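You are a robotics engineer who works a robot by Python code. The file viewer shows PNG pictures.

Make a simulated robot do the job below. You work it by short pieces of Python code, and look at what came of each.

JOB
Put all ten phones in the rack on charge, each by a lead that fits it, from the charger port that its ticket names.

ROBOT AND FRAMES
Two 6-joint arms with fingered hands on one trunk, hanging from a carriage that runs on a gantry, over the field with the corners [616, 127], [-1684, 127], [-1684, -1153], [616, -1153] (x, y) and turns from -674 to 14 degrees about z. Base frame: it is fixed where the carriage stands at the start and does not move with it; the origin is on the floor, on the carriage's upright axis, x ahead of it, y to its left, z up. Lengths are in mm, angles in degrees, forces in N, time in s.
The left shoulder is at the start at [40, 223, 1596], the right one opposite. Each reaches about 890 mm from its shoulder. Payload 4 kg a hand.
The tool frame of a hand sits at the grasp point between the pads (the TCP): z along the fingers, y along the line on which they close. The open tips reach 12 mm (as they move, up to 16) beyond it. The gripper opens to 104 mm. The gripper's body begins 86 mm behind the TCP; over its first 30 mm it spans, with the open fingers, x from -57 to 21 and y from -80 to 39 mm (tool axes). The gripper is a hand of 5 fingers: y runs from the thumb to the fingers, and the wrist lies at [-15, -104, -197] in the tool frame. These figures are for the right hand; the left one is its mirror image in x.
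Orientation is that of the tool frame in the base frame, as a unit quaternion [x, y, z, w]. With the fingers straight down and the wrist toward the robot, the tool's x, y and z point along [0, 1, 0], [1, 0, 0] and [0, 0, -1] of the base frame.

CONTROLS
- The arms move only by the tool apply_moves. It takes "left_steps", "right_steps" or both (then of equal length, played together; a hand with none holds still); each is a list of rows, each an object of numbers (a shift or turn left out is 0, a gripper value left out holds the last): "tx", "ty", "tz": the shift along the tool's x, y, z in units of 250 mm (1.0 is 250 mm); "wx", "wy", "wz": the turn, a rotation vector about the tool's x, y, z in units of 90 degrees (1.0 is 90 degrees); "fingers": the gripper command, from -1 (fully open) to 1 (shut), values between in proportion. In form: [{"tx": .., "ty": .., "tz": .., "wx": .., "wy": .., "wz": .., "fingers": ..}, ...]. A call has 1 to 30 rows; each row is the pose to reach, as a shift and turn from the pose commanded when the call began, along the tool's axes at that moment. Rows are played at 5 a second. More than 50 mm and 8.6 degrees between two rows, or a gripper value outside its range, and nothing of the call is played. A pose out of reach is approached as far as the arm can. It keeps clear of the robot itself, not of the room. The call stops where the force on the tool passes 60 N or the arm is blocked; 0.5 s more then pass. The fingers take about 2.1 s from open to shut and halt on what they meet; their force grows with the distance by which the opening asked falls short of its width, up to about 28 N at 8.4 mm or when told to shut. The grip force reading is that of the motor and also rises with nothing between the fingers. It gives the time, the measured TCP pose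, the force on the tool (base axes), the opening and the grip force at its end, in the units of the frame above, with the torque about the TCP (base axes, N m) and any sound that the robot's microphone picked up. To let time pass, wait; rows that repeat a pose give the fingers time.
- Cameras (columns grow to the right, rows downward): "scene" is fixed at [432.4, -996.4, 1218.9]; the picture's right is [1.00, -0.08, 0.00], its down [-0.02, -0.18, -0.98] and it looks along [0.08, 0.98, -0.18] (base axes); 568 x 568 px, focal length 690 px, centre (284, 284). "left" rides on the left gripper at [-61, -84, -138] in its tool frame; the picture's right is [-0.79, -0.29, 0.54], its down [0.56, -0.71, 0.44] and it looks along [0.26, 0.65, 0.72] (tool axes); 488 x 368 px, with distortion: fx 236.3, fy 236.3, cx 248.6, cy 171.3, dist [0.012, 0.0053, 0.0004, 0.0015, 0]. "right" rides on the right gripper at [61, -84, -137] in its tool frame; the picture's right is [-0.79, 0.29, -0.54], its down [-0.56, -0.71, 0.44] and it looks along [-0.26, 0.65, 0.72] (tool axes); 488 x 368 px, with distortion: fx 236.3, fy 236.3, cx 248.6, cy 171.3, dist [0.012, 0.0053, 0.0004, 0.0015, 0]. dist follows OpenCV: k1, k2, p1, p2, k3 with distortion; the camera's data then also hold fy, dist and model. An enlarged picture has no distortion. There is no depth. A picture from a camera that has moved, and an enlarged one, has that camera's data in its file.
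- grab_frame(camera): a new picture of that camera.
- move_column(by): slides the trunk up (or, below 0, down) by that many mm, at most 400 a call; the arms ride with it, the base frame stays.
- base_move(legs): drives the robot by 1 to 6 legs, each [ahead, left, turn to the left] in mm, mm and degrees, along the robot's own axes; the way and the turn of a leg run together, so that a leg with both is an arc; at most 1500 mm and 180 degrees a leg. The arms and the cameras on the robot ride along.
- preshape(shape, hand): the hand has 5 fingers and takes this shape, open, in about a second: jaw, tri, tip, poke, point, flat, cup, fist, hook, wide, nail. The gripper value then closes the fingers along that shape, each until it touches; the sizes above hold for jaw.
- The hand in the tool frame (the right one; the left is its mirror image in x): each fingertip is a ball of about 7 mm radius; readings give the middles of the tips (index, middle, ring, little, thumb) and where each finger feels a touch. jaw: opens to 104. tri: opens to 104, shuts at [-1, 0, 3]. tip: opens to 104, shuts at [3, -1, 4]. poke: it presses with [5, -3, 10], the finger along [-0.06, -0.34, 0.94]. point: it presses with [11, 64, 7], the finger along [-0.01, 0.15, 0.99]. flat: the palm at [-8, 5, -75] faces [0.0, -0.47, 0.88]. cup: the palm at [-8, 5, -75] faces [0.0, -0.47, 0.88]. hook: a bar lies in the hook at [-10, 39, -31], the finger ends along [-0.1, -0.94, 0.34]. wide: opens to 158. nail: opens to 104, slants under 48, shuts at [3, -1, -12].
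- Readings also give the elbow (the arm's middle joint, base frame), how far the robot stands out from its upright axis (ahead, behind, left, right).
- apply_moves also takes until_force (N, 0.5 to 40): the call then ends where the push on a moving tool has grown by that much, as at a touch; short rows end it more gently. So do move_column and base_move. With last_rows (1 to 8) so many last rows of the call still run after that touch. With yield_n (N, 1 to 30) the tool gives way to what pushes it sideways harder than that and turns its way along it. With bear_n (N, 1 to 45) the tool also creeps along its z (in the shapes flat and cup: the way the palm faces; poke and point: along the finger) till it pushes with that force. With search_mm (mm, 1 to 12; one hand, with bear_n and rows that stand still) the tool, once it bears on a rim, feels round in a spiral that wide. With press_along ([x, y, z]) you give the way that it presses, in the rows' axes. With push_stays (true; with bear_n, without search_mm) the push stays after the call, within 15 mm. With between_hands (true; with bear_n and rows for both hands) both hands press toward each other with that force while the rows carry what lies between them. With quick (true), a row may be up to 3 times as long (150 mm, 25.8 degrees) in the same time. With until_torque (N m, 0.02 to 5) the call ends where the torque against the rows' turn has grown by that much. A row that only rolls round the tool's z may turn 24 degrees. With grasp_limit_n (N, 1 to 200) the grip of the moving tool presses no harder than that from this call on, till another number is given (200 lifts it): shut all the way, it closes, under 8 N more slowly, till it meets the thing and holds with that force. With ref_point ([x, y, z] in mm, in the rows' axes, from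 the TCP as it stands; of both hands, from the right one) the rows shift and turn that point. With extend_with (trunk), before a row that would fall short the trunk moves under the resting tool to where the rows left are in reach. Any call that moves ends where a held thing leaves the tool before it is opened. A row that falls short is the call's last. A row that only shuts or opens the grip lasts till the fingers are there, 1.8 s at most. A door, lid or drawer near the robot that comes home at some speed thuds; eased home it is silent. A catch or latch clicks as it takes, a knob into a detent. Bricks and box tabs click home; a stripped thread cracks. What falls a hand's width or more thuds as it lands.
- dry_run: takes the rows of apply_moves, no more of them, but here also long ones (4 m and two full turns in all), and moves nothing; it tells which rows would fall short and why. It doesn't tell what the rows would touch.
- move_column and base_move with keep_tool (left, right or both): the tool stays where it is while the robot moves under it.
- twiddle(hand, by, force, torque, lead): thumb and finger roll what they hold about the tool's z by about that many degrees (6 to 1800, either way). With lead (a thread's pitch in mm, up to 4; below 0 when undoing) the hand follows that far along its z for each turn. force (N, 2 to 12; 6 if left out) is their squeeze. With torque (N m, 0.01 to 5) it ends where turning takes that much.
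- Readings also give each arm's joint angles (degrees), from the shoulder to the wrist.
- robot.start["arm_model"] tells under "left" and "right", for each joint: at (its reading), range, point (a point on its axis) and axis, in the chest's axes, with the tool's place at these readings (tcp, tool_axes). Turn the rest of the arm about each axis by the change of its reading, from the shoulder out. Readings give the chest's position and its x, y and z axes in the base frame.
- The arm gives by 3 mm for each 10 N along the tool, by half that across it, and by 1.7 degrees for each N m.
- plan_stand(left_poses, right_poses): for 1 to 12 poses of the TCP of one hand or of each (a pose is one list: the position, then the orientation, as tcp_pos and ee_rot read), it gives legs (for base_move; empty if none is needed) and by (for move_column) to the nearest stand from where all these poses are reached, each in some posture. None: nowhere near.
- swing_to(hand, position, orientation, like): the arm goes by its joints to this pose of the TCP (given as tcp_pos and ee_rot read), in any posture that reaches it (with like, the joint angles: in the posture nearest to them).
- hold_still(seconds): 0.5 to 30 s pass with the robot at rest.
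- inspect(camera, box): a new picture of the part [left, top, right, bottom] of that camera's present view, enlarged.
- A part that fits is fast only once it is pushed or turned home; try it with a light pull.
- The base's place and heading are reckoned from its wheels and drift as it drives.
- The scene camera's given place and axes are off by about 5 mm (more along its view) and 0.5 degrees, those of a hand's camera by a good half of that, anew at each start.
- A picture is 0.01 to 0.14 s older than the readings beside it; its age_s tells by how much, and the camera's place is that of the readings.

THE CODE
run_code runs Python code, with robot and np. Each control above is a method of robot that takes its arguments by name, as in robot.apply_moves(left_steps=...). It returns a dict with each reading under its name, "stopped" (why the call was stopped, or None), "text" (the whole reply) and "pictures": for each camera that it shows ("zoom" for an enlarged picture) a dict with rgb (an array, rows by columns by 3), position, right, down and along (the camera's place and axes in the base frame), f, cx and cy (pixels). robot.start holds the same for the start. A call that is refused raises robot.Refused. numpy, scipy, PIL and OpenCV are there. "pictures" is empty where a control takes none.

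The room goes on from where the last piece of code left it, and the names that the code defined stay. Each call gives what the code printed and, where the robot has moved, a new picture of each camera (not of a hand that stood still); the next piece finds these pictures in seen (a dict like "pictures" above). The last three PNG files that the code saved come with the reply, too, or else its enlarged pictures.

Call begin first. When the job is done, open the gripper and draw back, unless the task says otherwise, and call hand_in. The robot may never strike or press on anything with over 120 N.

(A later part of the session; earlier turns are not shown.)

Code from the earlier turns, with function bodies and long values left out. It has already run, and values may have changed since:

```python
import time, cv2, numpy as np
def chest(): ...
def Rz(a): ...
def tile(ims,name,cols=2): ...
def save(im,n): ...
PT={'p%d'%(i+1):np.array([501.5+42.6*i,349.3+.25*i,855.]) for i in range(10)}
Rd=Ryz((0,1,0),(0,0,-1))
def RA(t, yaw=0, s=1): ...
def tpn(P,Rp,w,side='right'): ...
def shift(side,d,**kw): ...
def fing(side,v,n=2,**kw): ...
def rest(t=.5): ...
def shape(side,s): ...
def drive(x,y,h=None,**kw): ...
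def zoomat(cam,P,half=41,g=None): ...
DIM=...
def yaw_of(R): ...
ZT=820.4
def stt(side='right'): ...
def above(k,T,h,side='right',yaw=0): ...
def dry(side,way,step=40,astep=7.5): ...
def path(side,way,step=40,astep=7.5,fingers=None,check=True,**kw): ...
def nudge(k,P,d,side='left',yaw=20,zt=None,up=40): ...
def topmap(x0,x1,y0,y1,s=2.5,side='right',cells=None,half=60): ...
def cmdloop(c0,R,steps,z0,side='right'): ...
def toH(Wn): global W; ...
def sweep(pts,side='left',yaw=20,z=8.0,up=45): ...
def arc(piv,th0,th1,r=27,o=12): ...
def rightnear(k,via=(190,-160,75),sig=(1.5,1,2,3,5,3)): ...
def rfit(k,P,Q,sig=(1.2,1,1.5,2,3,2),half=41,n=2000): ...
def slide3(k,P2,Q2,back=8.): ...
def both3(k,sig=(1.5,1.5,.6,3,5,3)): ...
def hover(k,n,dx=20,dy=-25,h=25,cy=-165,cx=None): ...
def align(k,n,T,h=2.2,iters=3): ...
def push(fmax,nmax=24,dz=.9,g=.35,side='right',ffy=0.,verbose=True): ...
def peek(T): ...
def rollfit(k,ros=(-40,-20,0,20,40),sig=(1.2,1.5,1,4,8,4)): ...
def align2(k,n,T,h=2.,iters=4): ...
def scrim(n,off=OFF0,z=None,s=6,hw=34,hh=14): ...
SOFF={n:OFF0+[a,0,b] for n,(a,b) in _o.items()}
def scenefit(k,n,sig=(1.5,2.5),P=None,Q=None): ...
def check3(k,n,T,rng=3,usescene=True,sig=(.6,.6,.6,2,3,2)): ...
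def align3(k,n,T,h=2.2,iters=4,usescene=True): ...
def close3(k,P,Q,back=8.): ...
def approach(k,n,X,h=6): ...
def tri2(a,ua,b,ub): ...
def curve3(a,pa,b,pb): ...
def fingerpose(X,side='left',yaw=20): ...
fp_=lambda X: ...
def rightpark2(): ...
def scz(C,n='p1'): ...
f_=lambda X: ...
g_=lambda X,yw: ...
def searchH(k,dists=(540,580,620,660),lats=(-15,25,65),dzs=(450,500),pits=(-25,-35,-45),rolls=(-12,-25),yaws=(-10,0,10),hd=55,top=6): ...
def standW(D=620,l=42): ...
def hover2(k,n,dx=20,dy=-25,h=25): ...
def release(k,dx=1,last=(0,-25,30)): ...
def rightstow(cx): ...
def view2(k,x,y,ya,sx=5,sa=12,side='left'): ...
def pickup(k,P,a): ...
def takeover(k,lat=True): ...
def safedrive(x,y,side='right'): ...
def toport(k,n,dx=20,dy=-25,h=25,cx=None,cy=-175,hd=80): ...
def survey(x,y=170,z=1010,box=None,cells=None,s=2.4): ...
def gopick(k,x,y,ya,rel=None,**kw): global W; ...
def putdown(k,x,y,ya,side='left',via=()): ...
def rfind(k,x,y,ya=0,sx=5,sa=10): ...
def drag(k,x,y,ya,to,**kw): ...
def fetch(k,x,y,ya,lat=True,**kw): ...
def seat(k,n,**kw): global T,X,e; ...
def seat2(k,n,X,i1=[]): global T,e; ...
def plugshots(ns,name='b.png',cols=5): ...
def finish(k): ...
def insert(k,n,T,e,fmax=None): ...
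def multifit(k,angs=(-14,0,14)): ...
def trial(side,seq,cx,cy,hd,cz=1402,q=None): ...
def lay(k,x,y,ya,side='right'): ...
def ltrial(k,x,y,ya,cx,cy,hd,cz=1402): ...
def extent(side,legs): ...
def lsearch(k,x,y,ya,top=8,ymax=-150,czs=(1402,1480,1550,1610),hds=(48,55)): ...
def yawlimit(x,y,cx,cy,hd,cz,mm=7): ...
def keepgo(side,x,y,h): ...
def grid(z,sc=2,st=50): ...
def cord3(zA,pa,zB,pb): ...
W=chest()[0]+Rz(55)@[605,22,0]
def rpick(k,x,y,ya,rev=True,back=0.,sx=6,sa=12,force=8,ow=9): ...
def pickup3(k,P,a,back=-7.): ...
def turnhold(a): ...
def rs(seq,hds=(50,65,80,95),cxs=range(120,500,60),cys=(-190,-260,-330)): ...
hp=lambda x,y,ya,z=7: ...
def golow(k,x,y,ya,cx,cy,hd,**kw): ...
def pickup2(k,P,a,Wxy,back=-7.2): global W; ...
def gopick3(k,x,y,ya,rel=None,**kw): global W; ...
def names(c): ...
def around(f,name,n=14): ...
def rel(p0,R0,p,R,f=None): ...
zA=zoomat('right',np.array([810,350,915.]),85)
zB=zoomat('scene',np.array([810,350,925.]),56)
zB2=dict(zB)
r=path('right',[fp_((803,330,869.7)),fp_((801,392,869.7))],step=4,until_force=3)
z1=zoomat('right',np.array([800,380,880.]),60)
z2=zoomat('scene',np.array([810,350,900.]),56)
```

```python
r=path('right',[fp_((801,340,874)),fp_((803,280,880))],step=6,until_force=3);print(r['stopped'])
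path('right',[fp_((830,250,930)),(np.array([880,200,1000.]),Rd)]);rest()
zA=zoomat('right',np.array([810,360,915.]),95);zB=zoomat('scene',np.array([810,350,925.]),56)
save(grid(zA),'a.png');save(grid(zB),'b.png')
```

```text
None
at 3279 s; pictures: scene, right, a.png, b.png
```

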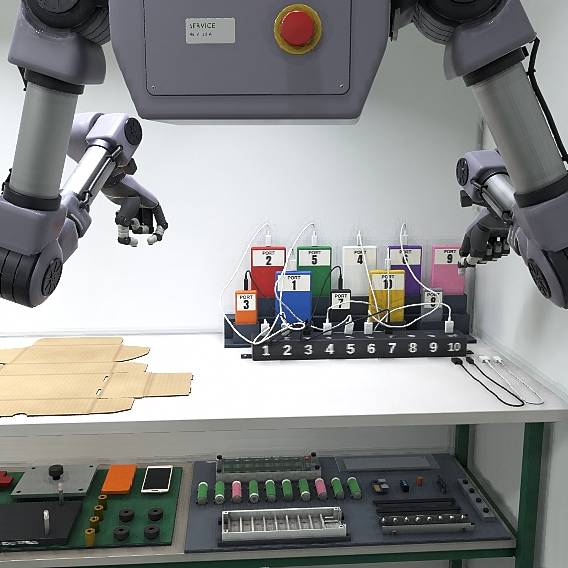

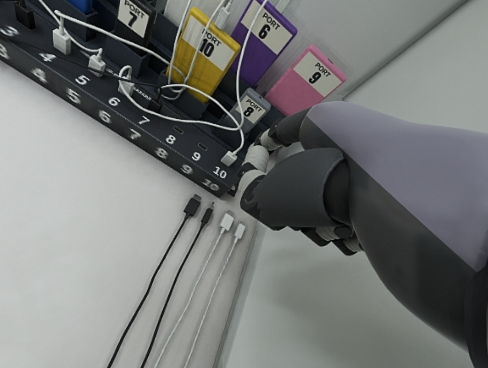

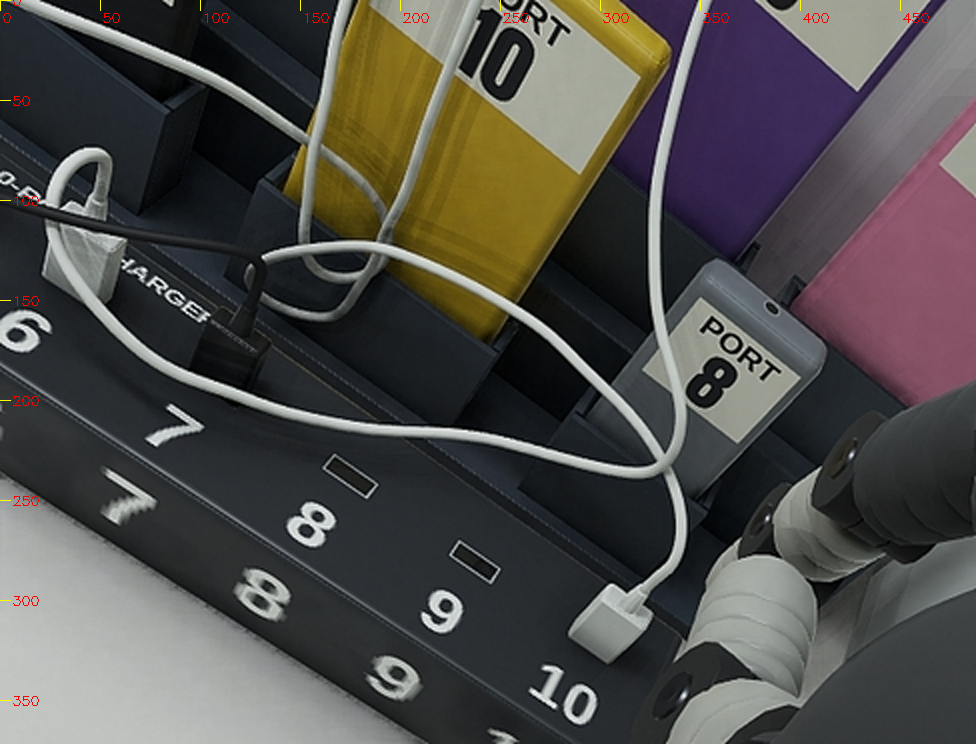

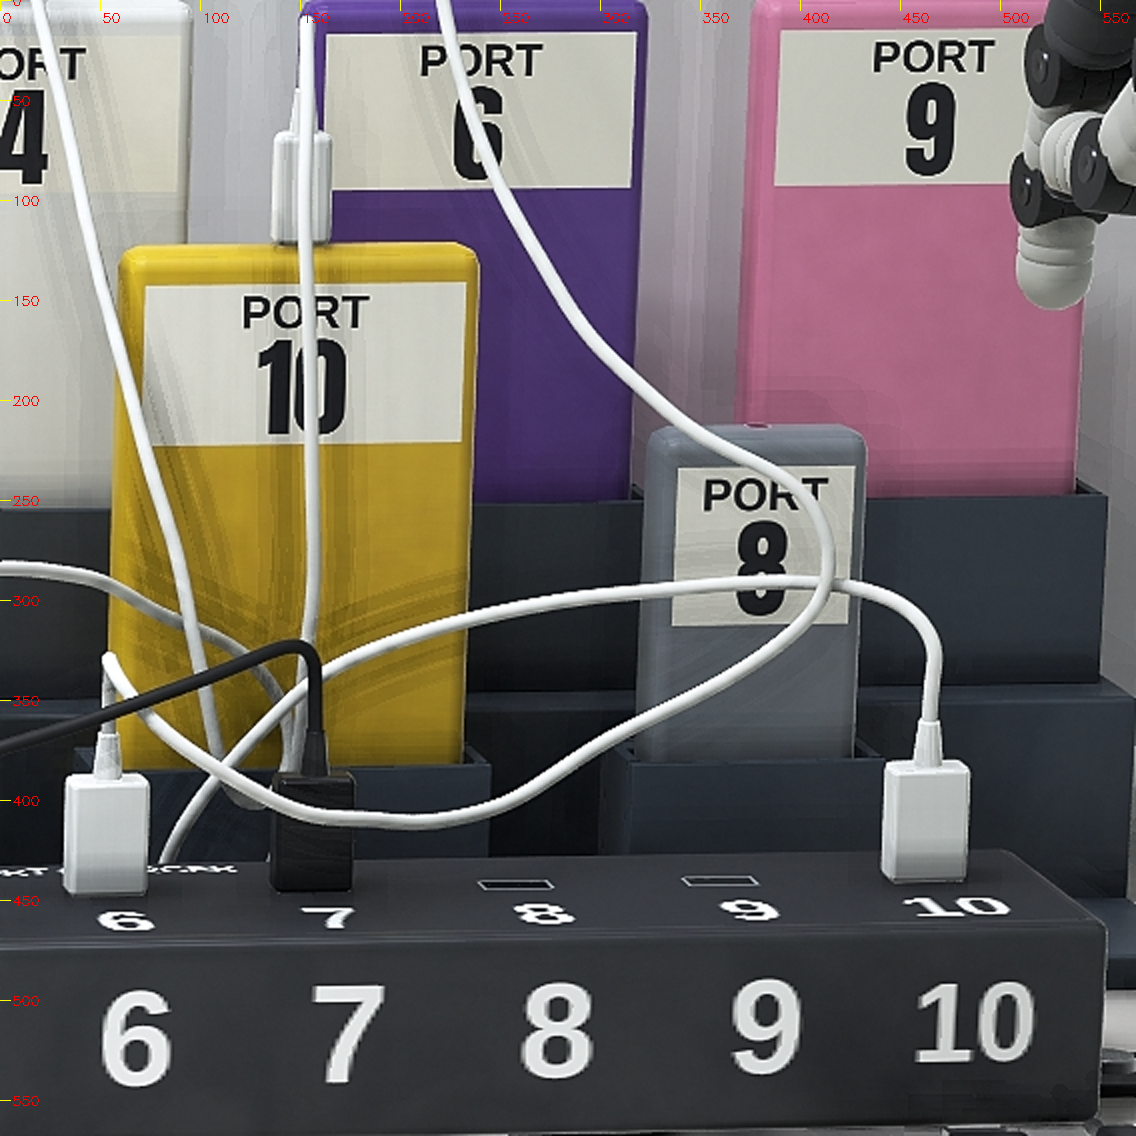

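```python
path('right',[(np.array([870,150,950.]),Rd)])
drive(430,-185,80)
P,a,s,im=rfind('A',863,277,0,sx=8)
assert s>.45
def pull(k,P,to,yaw=90):
    to=np.atleast_2d(np.array(to,float));nudge(k,P[:2],np.diff(np.r_[[P[:2]],to],axis=0),side='right',yaw=yaw)
pull('A',P,[(850,262),(800,245),(760,232)])
path('right',[(np.array([790,130,960.]),Rd),(np.array([830,130,1000.]),Rd)]);rest()
i2=topmap(620,980,0,345,2.4,'right',half=70);save(i2,'a.png')
```

```text
A [874.7 275.4 824.5] 0.1 0.63
F [0.2, -1.2, 1.6] w 0.0 gf 0.1 touch i---- tipz [833.0, 860.3]
F [0.2, 0.5, 0.4] w 96.1 gf 0.0 touch i---- tipz [833.7, 860.6]
at 3297 s; pictures: scene, right, left, a.png
```

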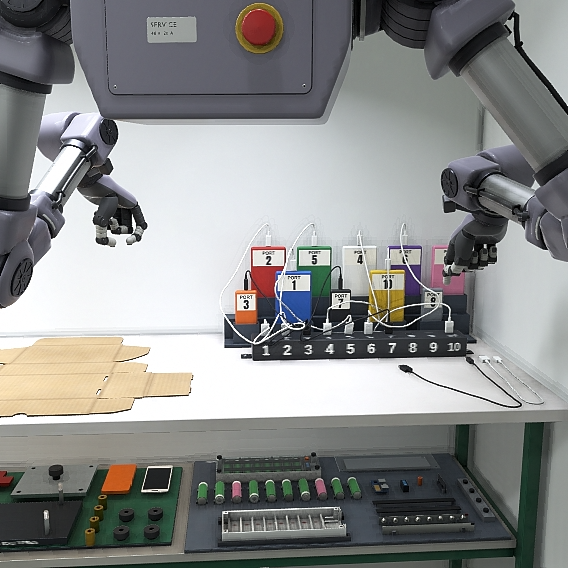

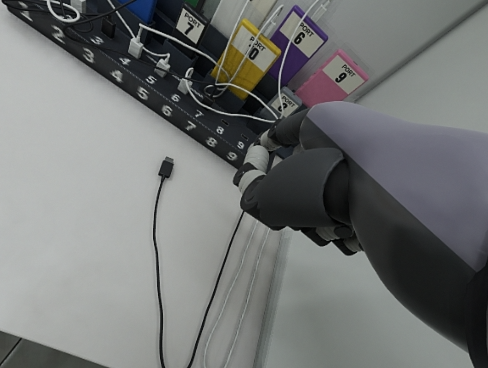

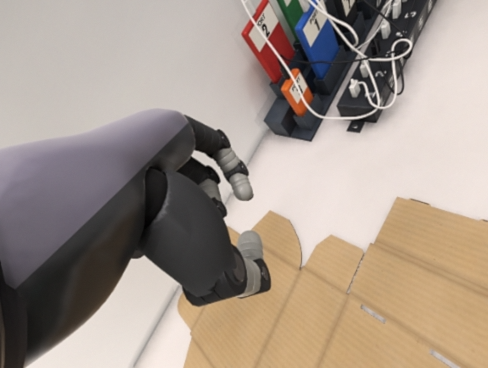

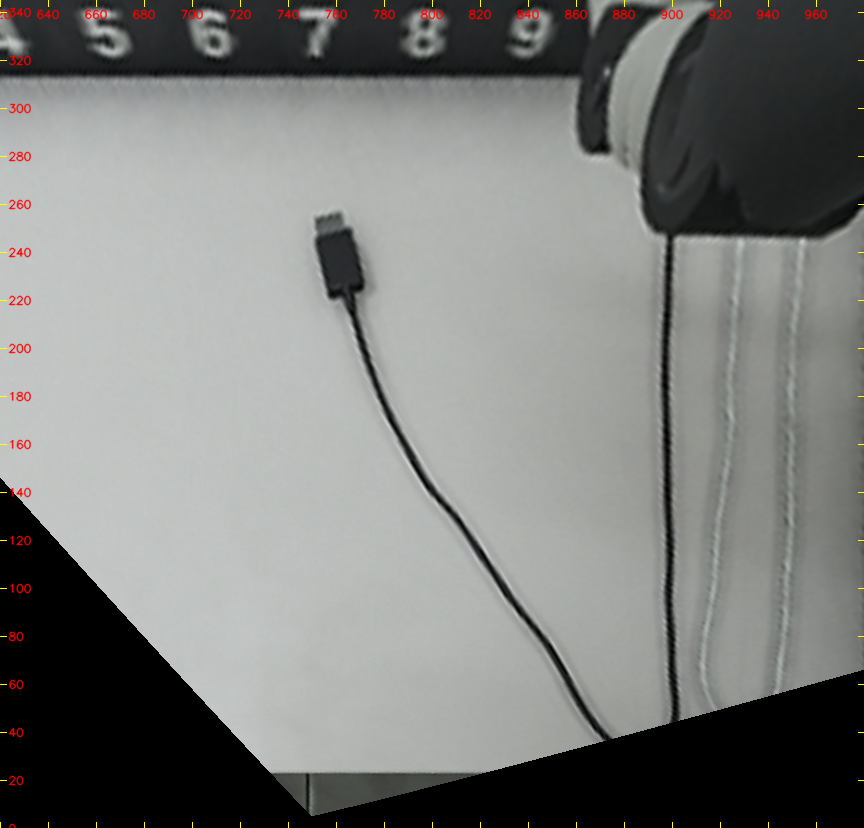

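```python
path('right',[(np.array([810,140,950.]),Rd)])
i1=drag('A',761,234,12,[(715,226)])
shift('right',[0,0,20])
path('right',[fingerpose((880,228,ZT+65),'right',62)])
sweep([(912,232),(880,228),(840,218),(805,205)],side='right',yaw=62,z=7.6)
path('right',[(np.array([800,130,950.]),Rd),(np.array([830,130,1000.]),Rd)]);rest()
i2=topmap(620,980,0,345,2.4,'right',half=70);save(i2,'a.png')
```

```text
A [761.6 233.7 824.5] 14.7 0.78
F [0.6, 0.6, -0.3] w 96.1 gf 0.1 touch None tipz [833.7, 859.2]
F [0.9, -0.4, 1.6] w 0.0 gf 0.0 touch i---- tipz [835.4, 861.3]
F [1.0, -0.3, 0.6] w 96.0 gf 0.1 touch None tipz [828.3, 854.5]
F [-0.9, 0.2, 0.4] w 96.0 gf 0.2 touch None tipz [828.8, 854.9]
None
at 3323 s; pictures: scene, right, a.png
```

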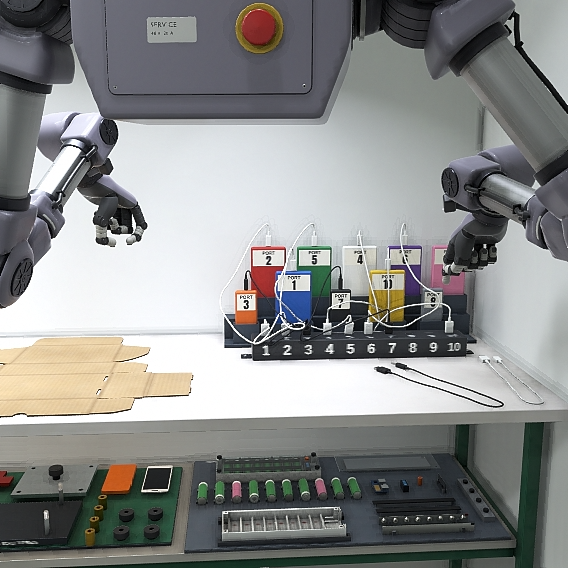

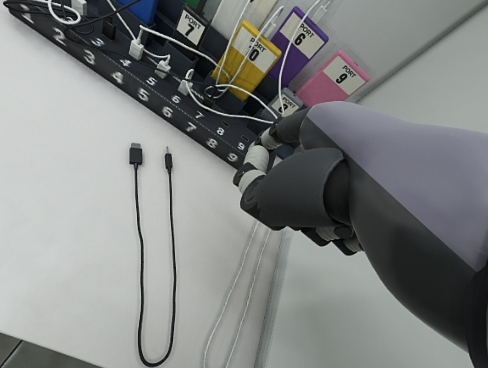

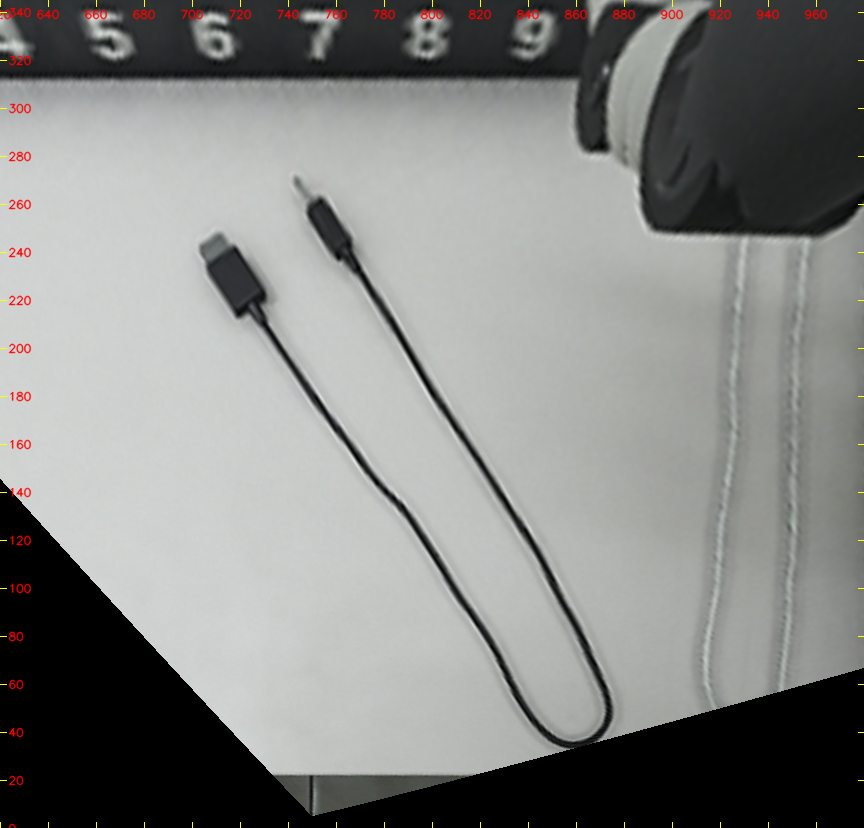

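```python
rightstow(450)
P,a,s,im=golow('A',718,227,32,445,-335,45);save(im,'a.png')
```

```text
[890. 184.] [551. 273.]
left hand would fall short: row 7 (row 7: the arm would meet the robot's body; short by 25.0 mm and 6.0 degrees; another posture of the arm reaches the last pose; with extend_with the robot looks for 
Traceback (most recent call last):
  File "code344", line 2, in <module>
    P,a,s,im=golow('A',718,227,32,445,-335,45);save(im,'a.png')
             ~~~~~^^^^^^^^^^^^^^^^^^^^^^^^^^^^
  File "code314", line 8, in golow
    t=dry('left',way)['text'].split('\n')[0][:200];print(t);assert 'every row' in t
                                                                   ^^^^^^^^^^^^^^^^
AssertionError
at 3332 s; pictures: scene, right, left
```

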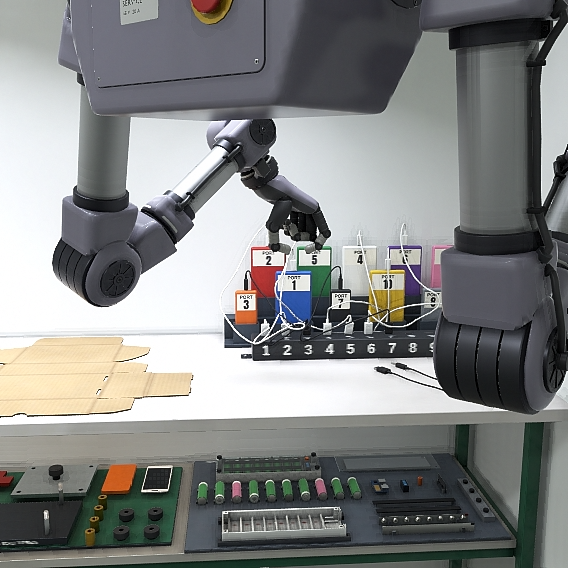

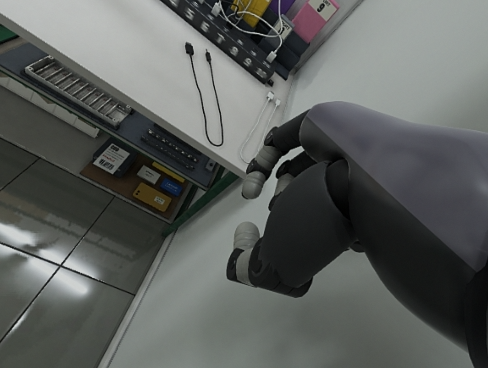

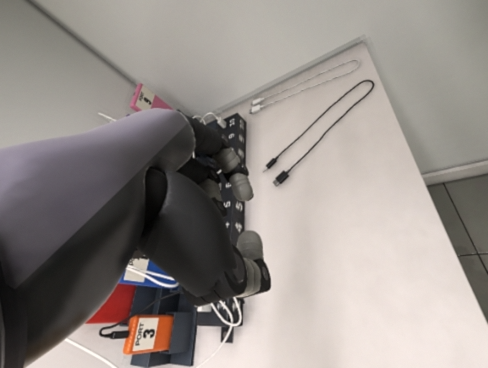

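```python
def goin(k,x,y,ya,**kw):
    w=DIM[k]['w'];hd=yaw_of(chest()[1]);y0=hd-60
    pre=[tpn(np.array([x-75,y-50,ZT+150]),RA(0,(ya+2*y0)/3),w,'left'),tpn(np.array([x-15,y-12,ZT+100]),RA(0,(2*ya+y0)/3),w,'left')]
    way=pre+[tpn(np.array([x,y,ZT+52])+Rz(ya)@[12,18,0],RA(0,ya),w,'left'),tpn((x,y,ZT+5),RA(0,ya),w,'left'),tpn((x,y-5,ZT+50),RA(0,ya),w,'left')]
    t=dry('left',way)['text'].split('\n')[0][:200];print(t);assert 'every row' in t
    path('left',pre);return view2(k,x,y,ya,**kw)
P,a,s,im=goin('A',718,227,32);save(im,'a.png')
```

```text
every row is in reach
A [717.2 227.8 824.5] 33.2 0.66
at 3336 s; pictures: scene, left, a.png
```

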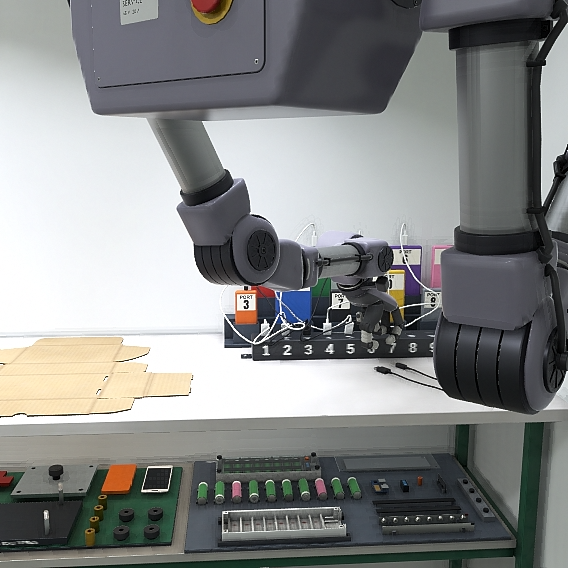

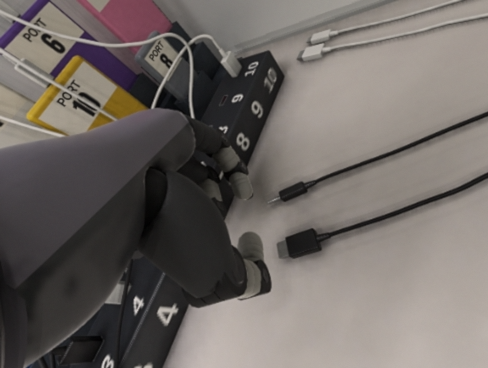

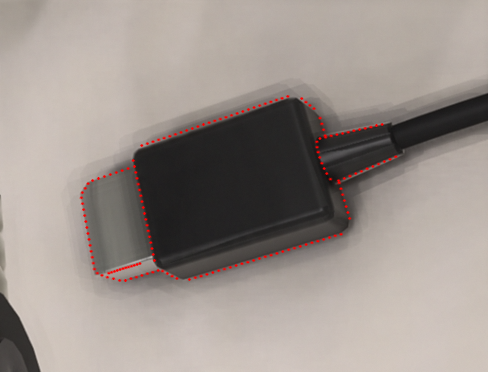

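```python
s,i1=pickup2('A',P,a,(795,178),back=-7);zL=zoomat('left',W,100);tile([i1,zL['rgb']],'a.png',2)
```

```text
F [0.4, -0.5, 1.4] w 25.5 gf 0.2 touch ----t tipz [827.7, 827.7]
F [0.4, 0.8, 2.3] w 12.4 gf 4.9 touch i---t tipz [826.9, 828.7]
F [-0.4, -0.2, -0.1] w 9.7 gf 12.4 touch i---t tipz [842.8, 842.8]
margin 13 tool moved 0.9
F [-0.1, 0.7, 0.2] w 9.7 gf 12.2 touch i---t tipz [946.2, 935.5]
fit 0.57 moved [-0.09  1.84 -2.36  0.78  0.82 -0.41] sd [0.2 0.2 0.4 0.5 0.7 0.3] tips in plug [13.5  5.9  5.7] [-12.7   7.9   5.4]
at 3352 s; pictures: scene, right, left, a.png
```

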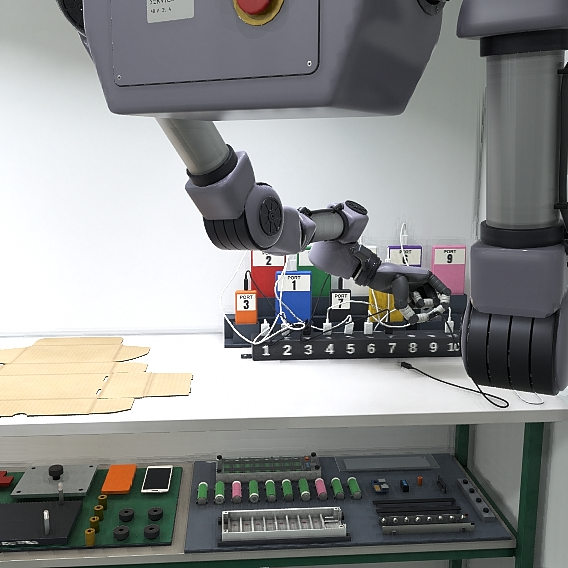

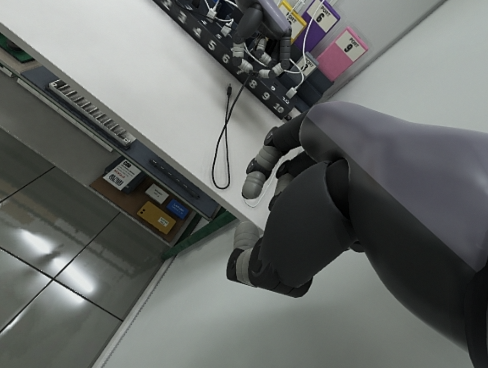

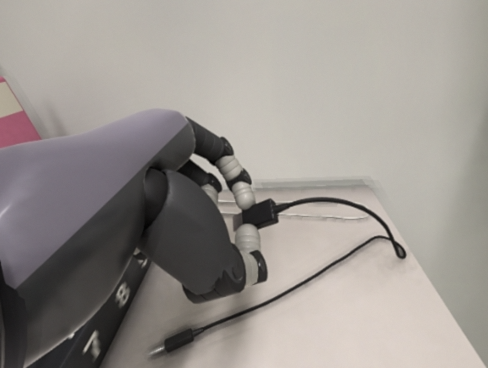

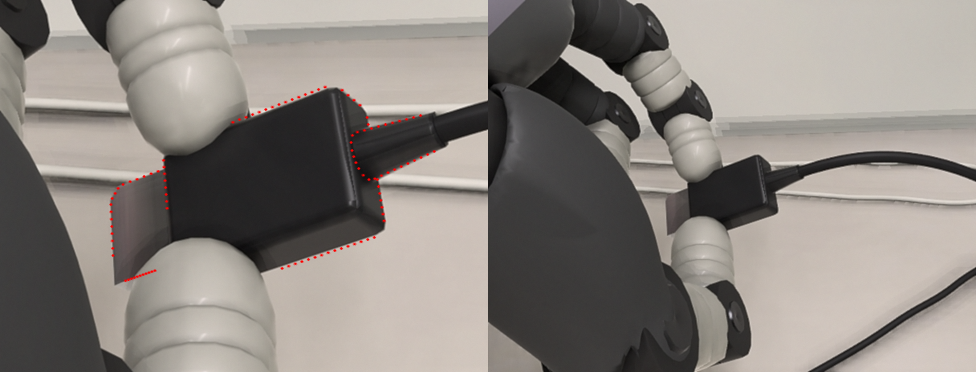

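```python
ims=takeover('A',True);tile(ims,'b.png',3)
X,s,i1=toport('A','p8',dx=12,dy=-70,h=22)
s2,im=multifit('A');tile(i1+[im],'a.png',3)
```

```text
R 0.59 [-1.49  0.64  1.2   1.3  -1.22  0.51] rtips [[44.1, -23.0, 16.8], [40.3, -23.9, -15.7]]
R 0.63 [ 0.69  0.4   0.92 -0.96 -2.24 -1.18] rtips [[2.6, -7.7, 16.0], [-1.7, -7.4, -16.4]]
F [-1.3, -1.3, -0.1] w 1.3 gf 20.1 touch i---t tipz [949.3, 935.7]
[[0.2, -7.6, 7.5], [2.4, -6.8, -10.2]]
L 0.60 [ 1.97 -1.55 -0.04 -1.25 -9.83  1.12] R 0.51 [ 0.26  0.5  -0.18 -0.6  -5.91 -1.59] rtips [[0.5, -7.3, 8.1], [0.1, -7.8, -9.3]]
F [0.1, -0.5, -0.5] w 0.0 gf 19.6 touch i---t tipz [910.3, 911.5]
fit 0.59 moved [ 0.46  0.34 -0.16  0.23 -7.24 -1.02] sd [0.3 0.5 0.2 0.2 0.7 0.4] tips in plug [ 0.  -6.9  6.9] [-0.8 -8.2 -9.6]
[795.4  351.06 861.7 ] 0.83 [-0.35 -0.25  0.  ] [2.4, -1.9, 0.0, 95.7, -12.8, -59.3, 27.3]
multi 0.68 [0.3 0.4 0.2] [ 0.  -1.   0.1] [-0.2 -7.4  6.7] [-1.3 -8.6 -9.8]
at 3389 s; pictures: scene, right, left, b.png, a.png
```

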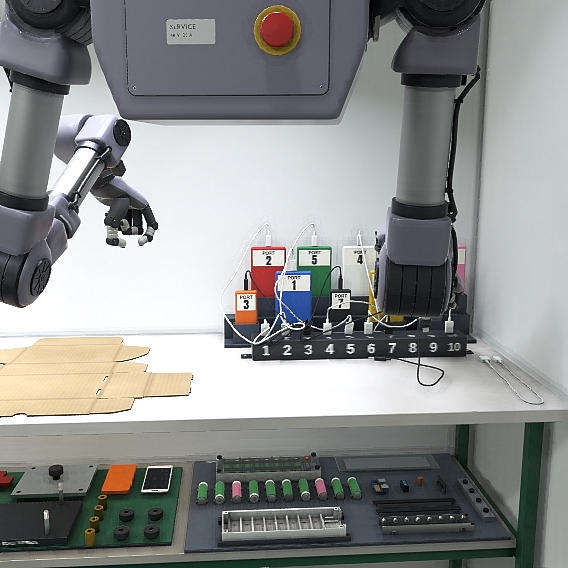

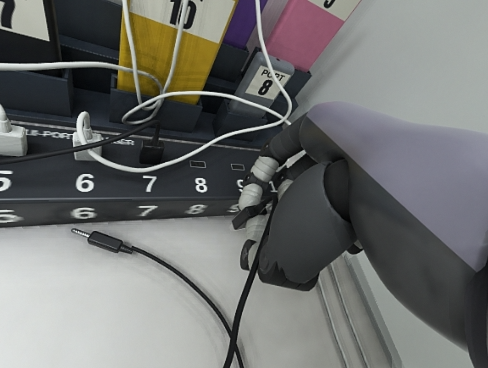

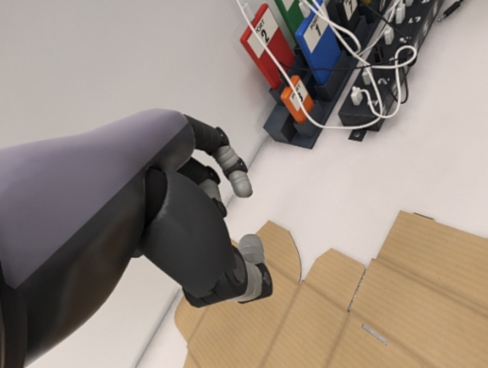

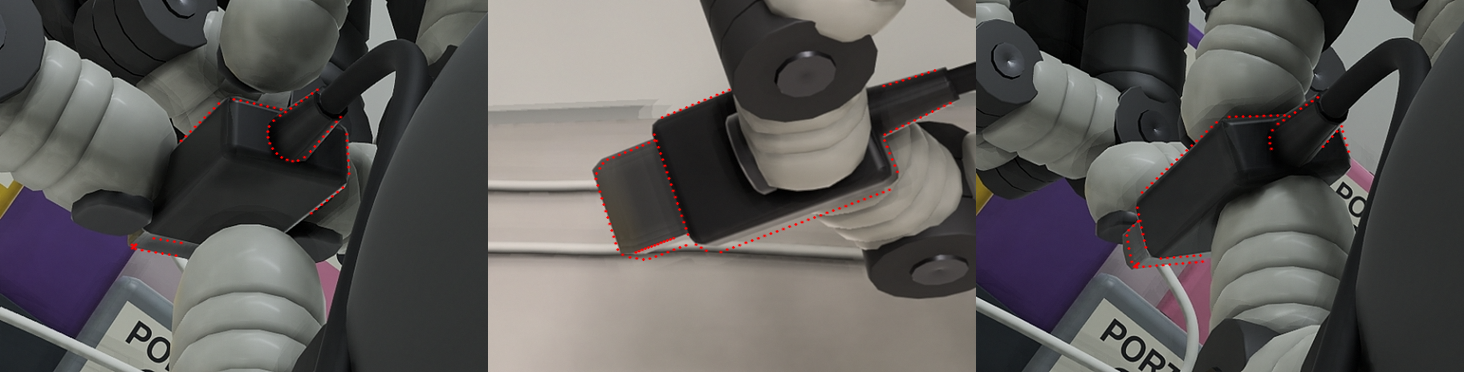

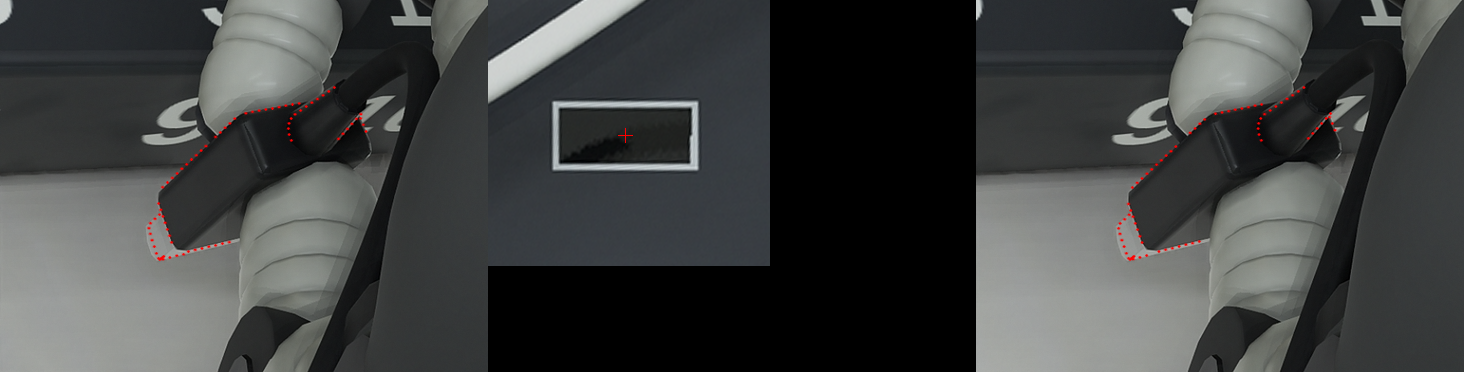

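```python
way=[above('A',np.array([798,300,861.7]),11),above('A',np.array([796,322,861.7]),5),above('A',X+[0,6,0],5),above('A',X,4.5)]
r=path('right',way,step=5,until_force=3);rest();stt('right');print(r['stopped'])
T,e,ims=align3('A','p8',X);z3=zoomat('right',X,80);tile(ims+[z3['rgb']],'a.png',3)
```

```text
F [0.1, 0.4, -0.6] w 0.0 gf 19.9 touch i---t tipz [894.5, 894.5]
None
scene 0.76 dx -2.2 h 7.2 est h 5.4 tilt y 0.9
  hand: plug 0.71 rim 0.88 vis 0.61 T-PT [ 1.   0.5 -1.8] e [-2.6 -0.8  7.2] tilt [-0.6  1.4  0.8]
scene 0.61 dx 0.2 h 2.4 est h 0.8 tilt y -0.1
  hand: plug 0.74 rim 0.82 vis 0.61 T-PT [ 0.6  0.3 -1.6] e [ 0.3 -0.2  2.4] tilt [-0.  -0.1 -0.1]
at 3398 s; pictures: scene, right, a.png
```

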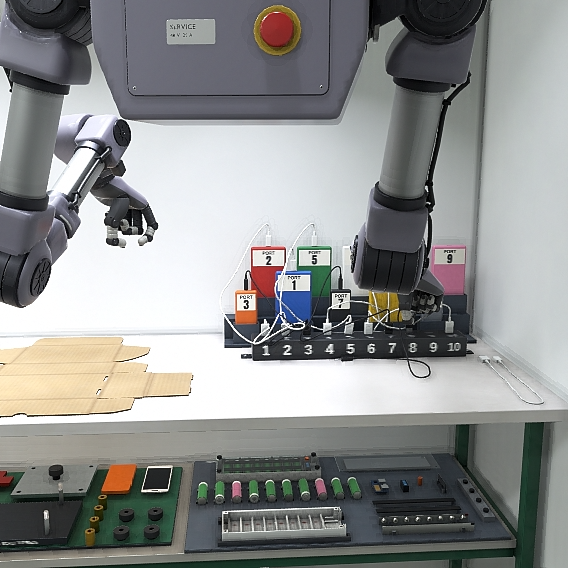

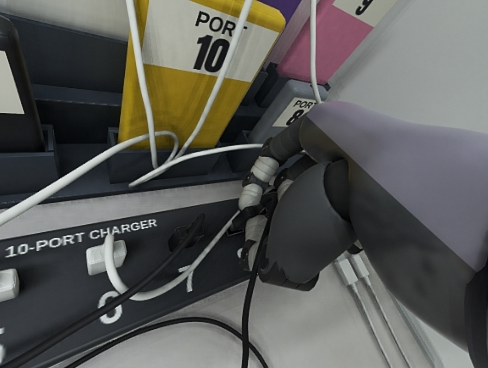

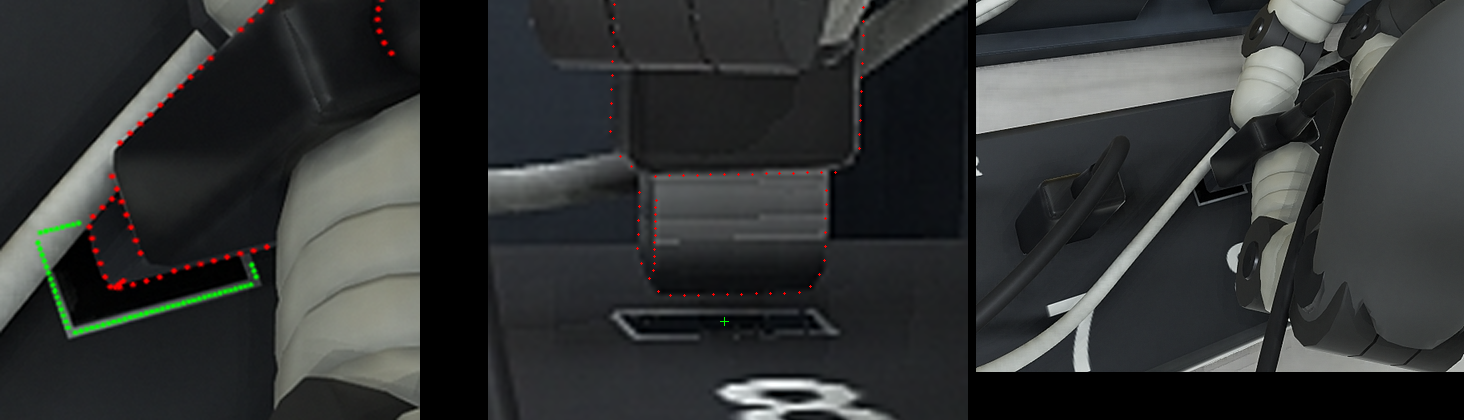

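```python
ok,i2=insert('A','p8',T,e);tile(i2,'a.png',2);print(ok)
```

```text
scene 0.49 dx -0.1 h -3.4 est h -10.3 tilt y 1.0
   >> heard: snap
0.9/-0.6:(0,-0,8.2) 1.8/-0.2:(-0,-2,10.8) 2.7/0.0:(-1,-2,11.3) 3.6/0.5:(-1,-1,13.4) 4.5/0.6:(-2,-1,12.5) 5.4/1.0:(-1,-1,14.2) 6.3/3.6:(1,1,9.9) 7.2/3.8:(2,0,10.2) | lat [-1.  -1.9] gf 20.1
True
at 3416 s; pictures: scene, right, a.png
```

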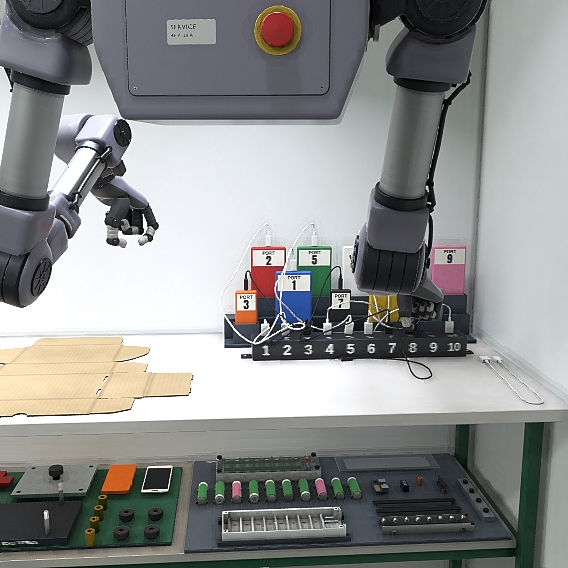

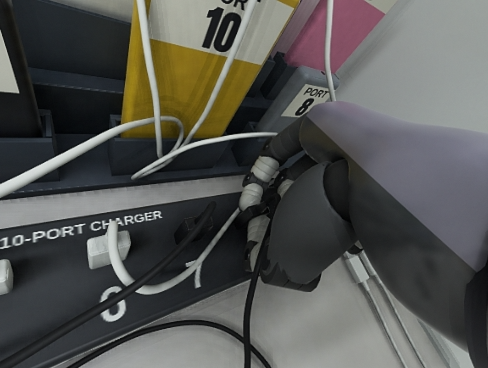

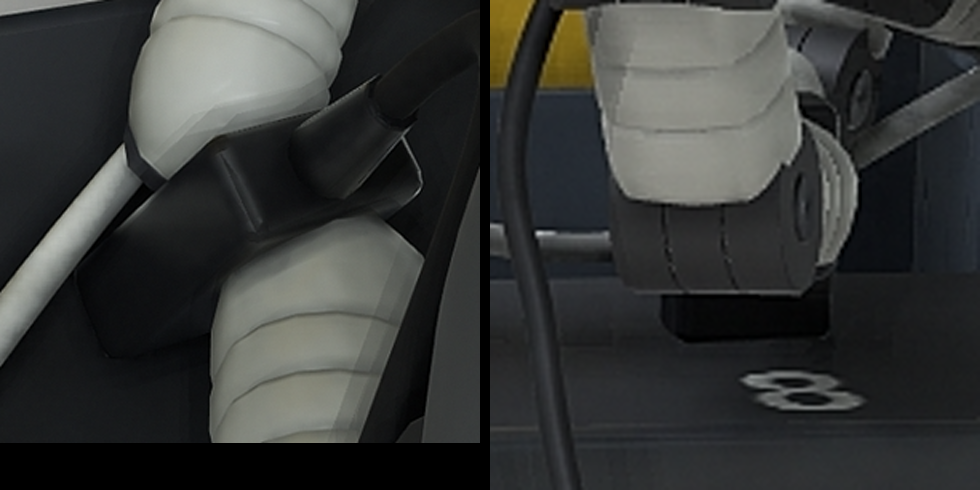

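```python
release('A',dx=1,last=(6,-25,30))
r=shift('right',[15,-70,30],step=10,until_force=3);print(r['stopped'])
path('right',[(np.array([840,190,990.]),Rd),(np.array([815,130,1000.]),Rd)]);rest()
i2=topmap(560,960,15,345,2.4,'right',half=70);save(i2,'a.png')
z1=zoomat('right',np.array([780,320,880.]),100);z2=zoomat('scene',np.array([770,300,880.]),90);tile([z1['rgb'],z2['rgb']],'b.png',2)
```

```text
F [1.5, 3.7, 3.8] w 0.0 gf 19.8 touch i---t tipz [876.5, 876.6]
F [0.8, 0.8, -0.1] w 16.3 gf 0.1 touch None tipz [925.7, 924.5]
None
at 3430 s; pictures: scene, right, a.png, b.png
```

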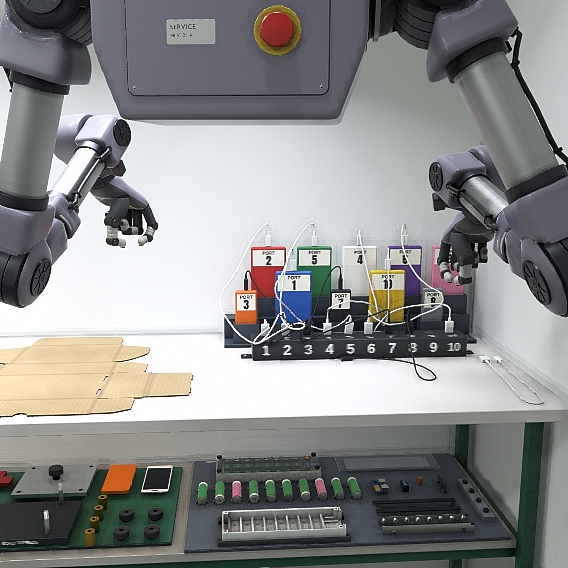

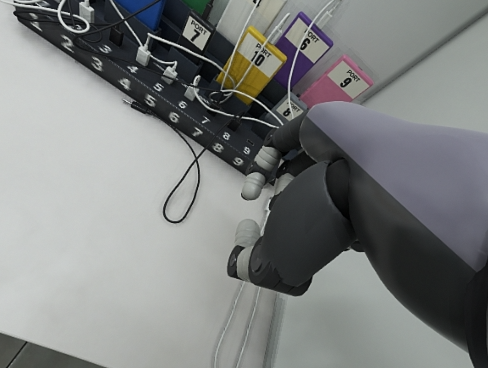

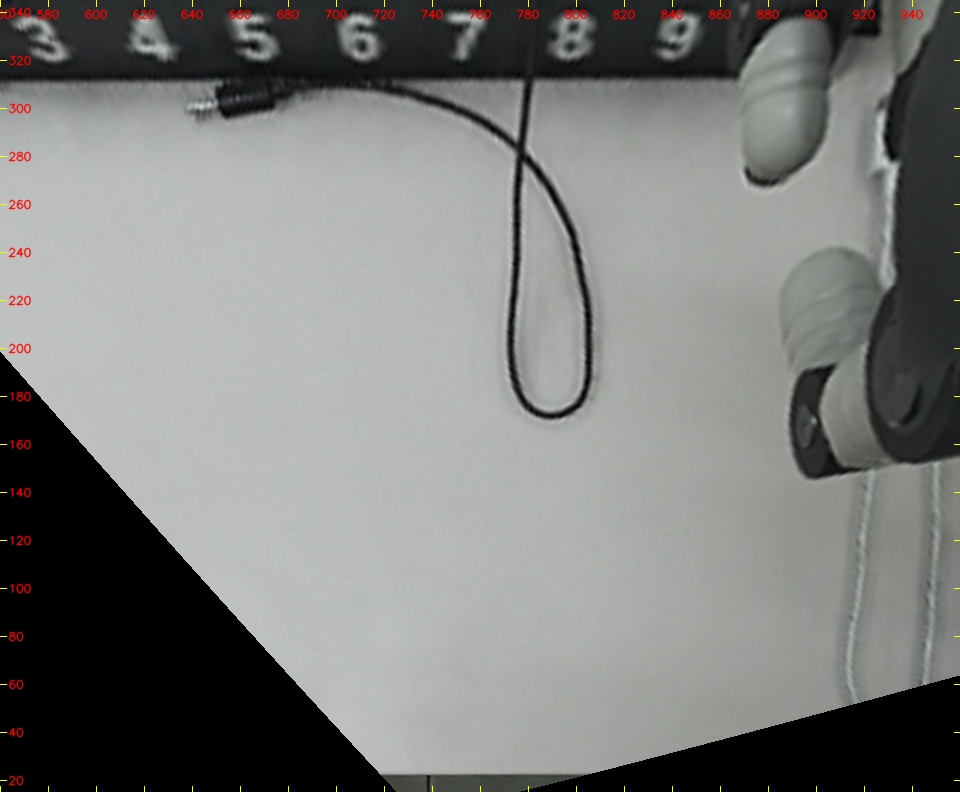

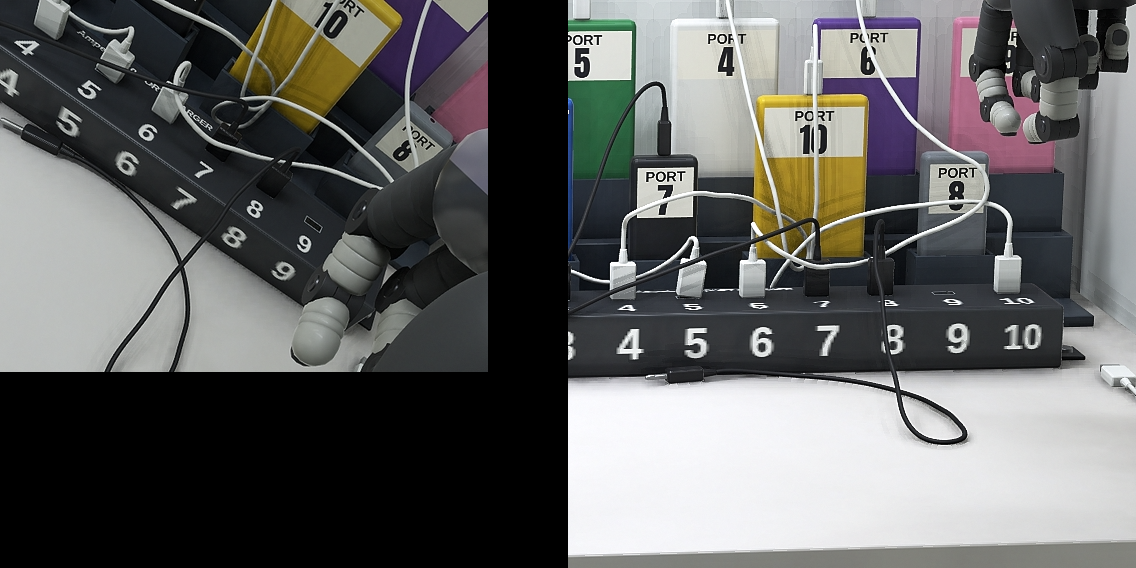

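```python
z1=zoomat('scene',PT['p5']+[0,0,12],48)
drive(360,-185,80)
path('right',[(np.array([735,235,960.]),Rd)]);rest()
z2=zoomat('right',PT['p5']+[0,0,10],45)
tile([cv2.resize(z1['rgb'][140:420,100:470],None,fx=2,fy=2,interpolation=cv2.INTER_CUBIC),cv2.resize(z2['rgb'],None,fx=1.5,fy=1.5,interpolation=cv2.INTER_CUBIC)],'a.png',2)
```

```text
at 3434 s; pictures: scene, right, left, a.png
```

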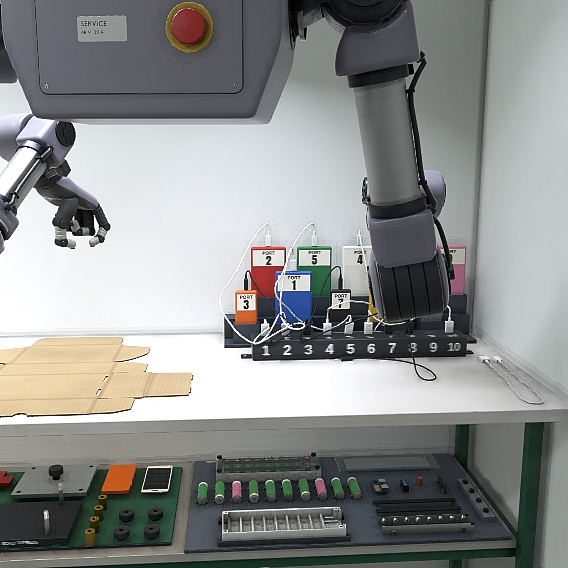

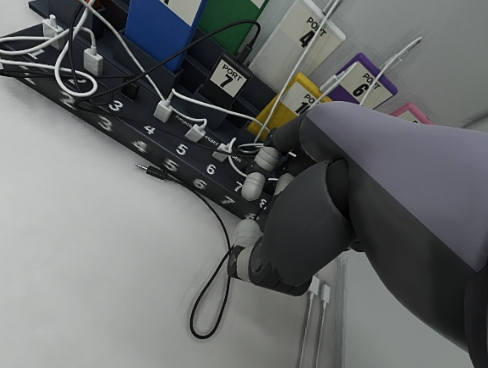

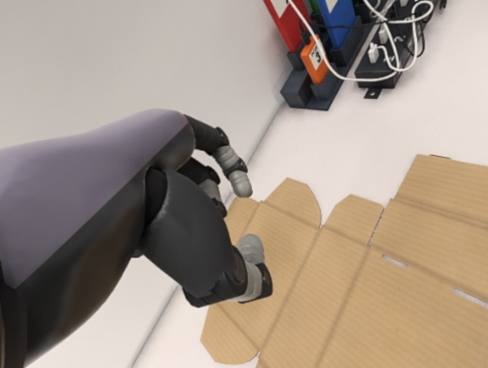

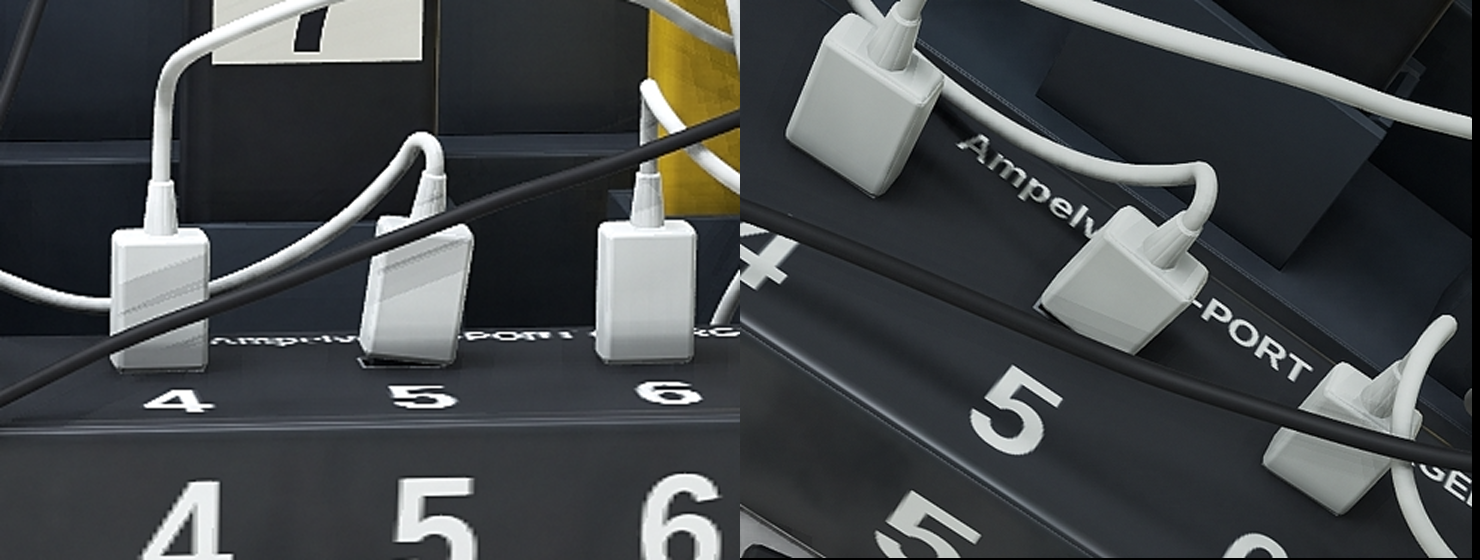

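```python
path('right',[(np.array([770,190,950.]),Rd)])
shape('right','point');fing('right',-1)
path('right',[fp_((760,290,925))])
sweep([(765,303.5),(755,275),(738,235),(728,215)],side='right',yaw=90,z=7.6,up=75)
path('right',[(np.array([770,130,1000.]),Rd)]);rest()
i2=topmap(540,900,15,345,2.4,'right',half=70);save(i2,'a.png')
```

```text
F [0.5, 0.6, 0.5] w 0.0 gf 0.1 touch None tipz [827.6, 854.2]
F [-0.2, -0.4, -1.0] w 0.0 gf 0.1 touch None tipz [827.7, 854.4]
None
at 3450 s; pictures: scene, right, a.png
```

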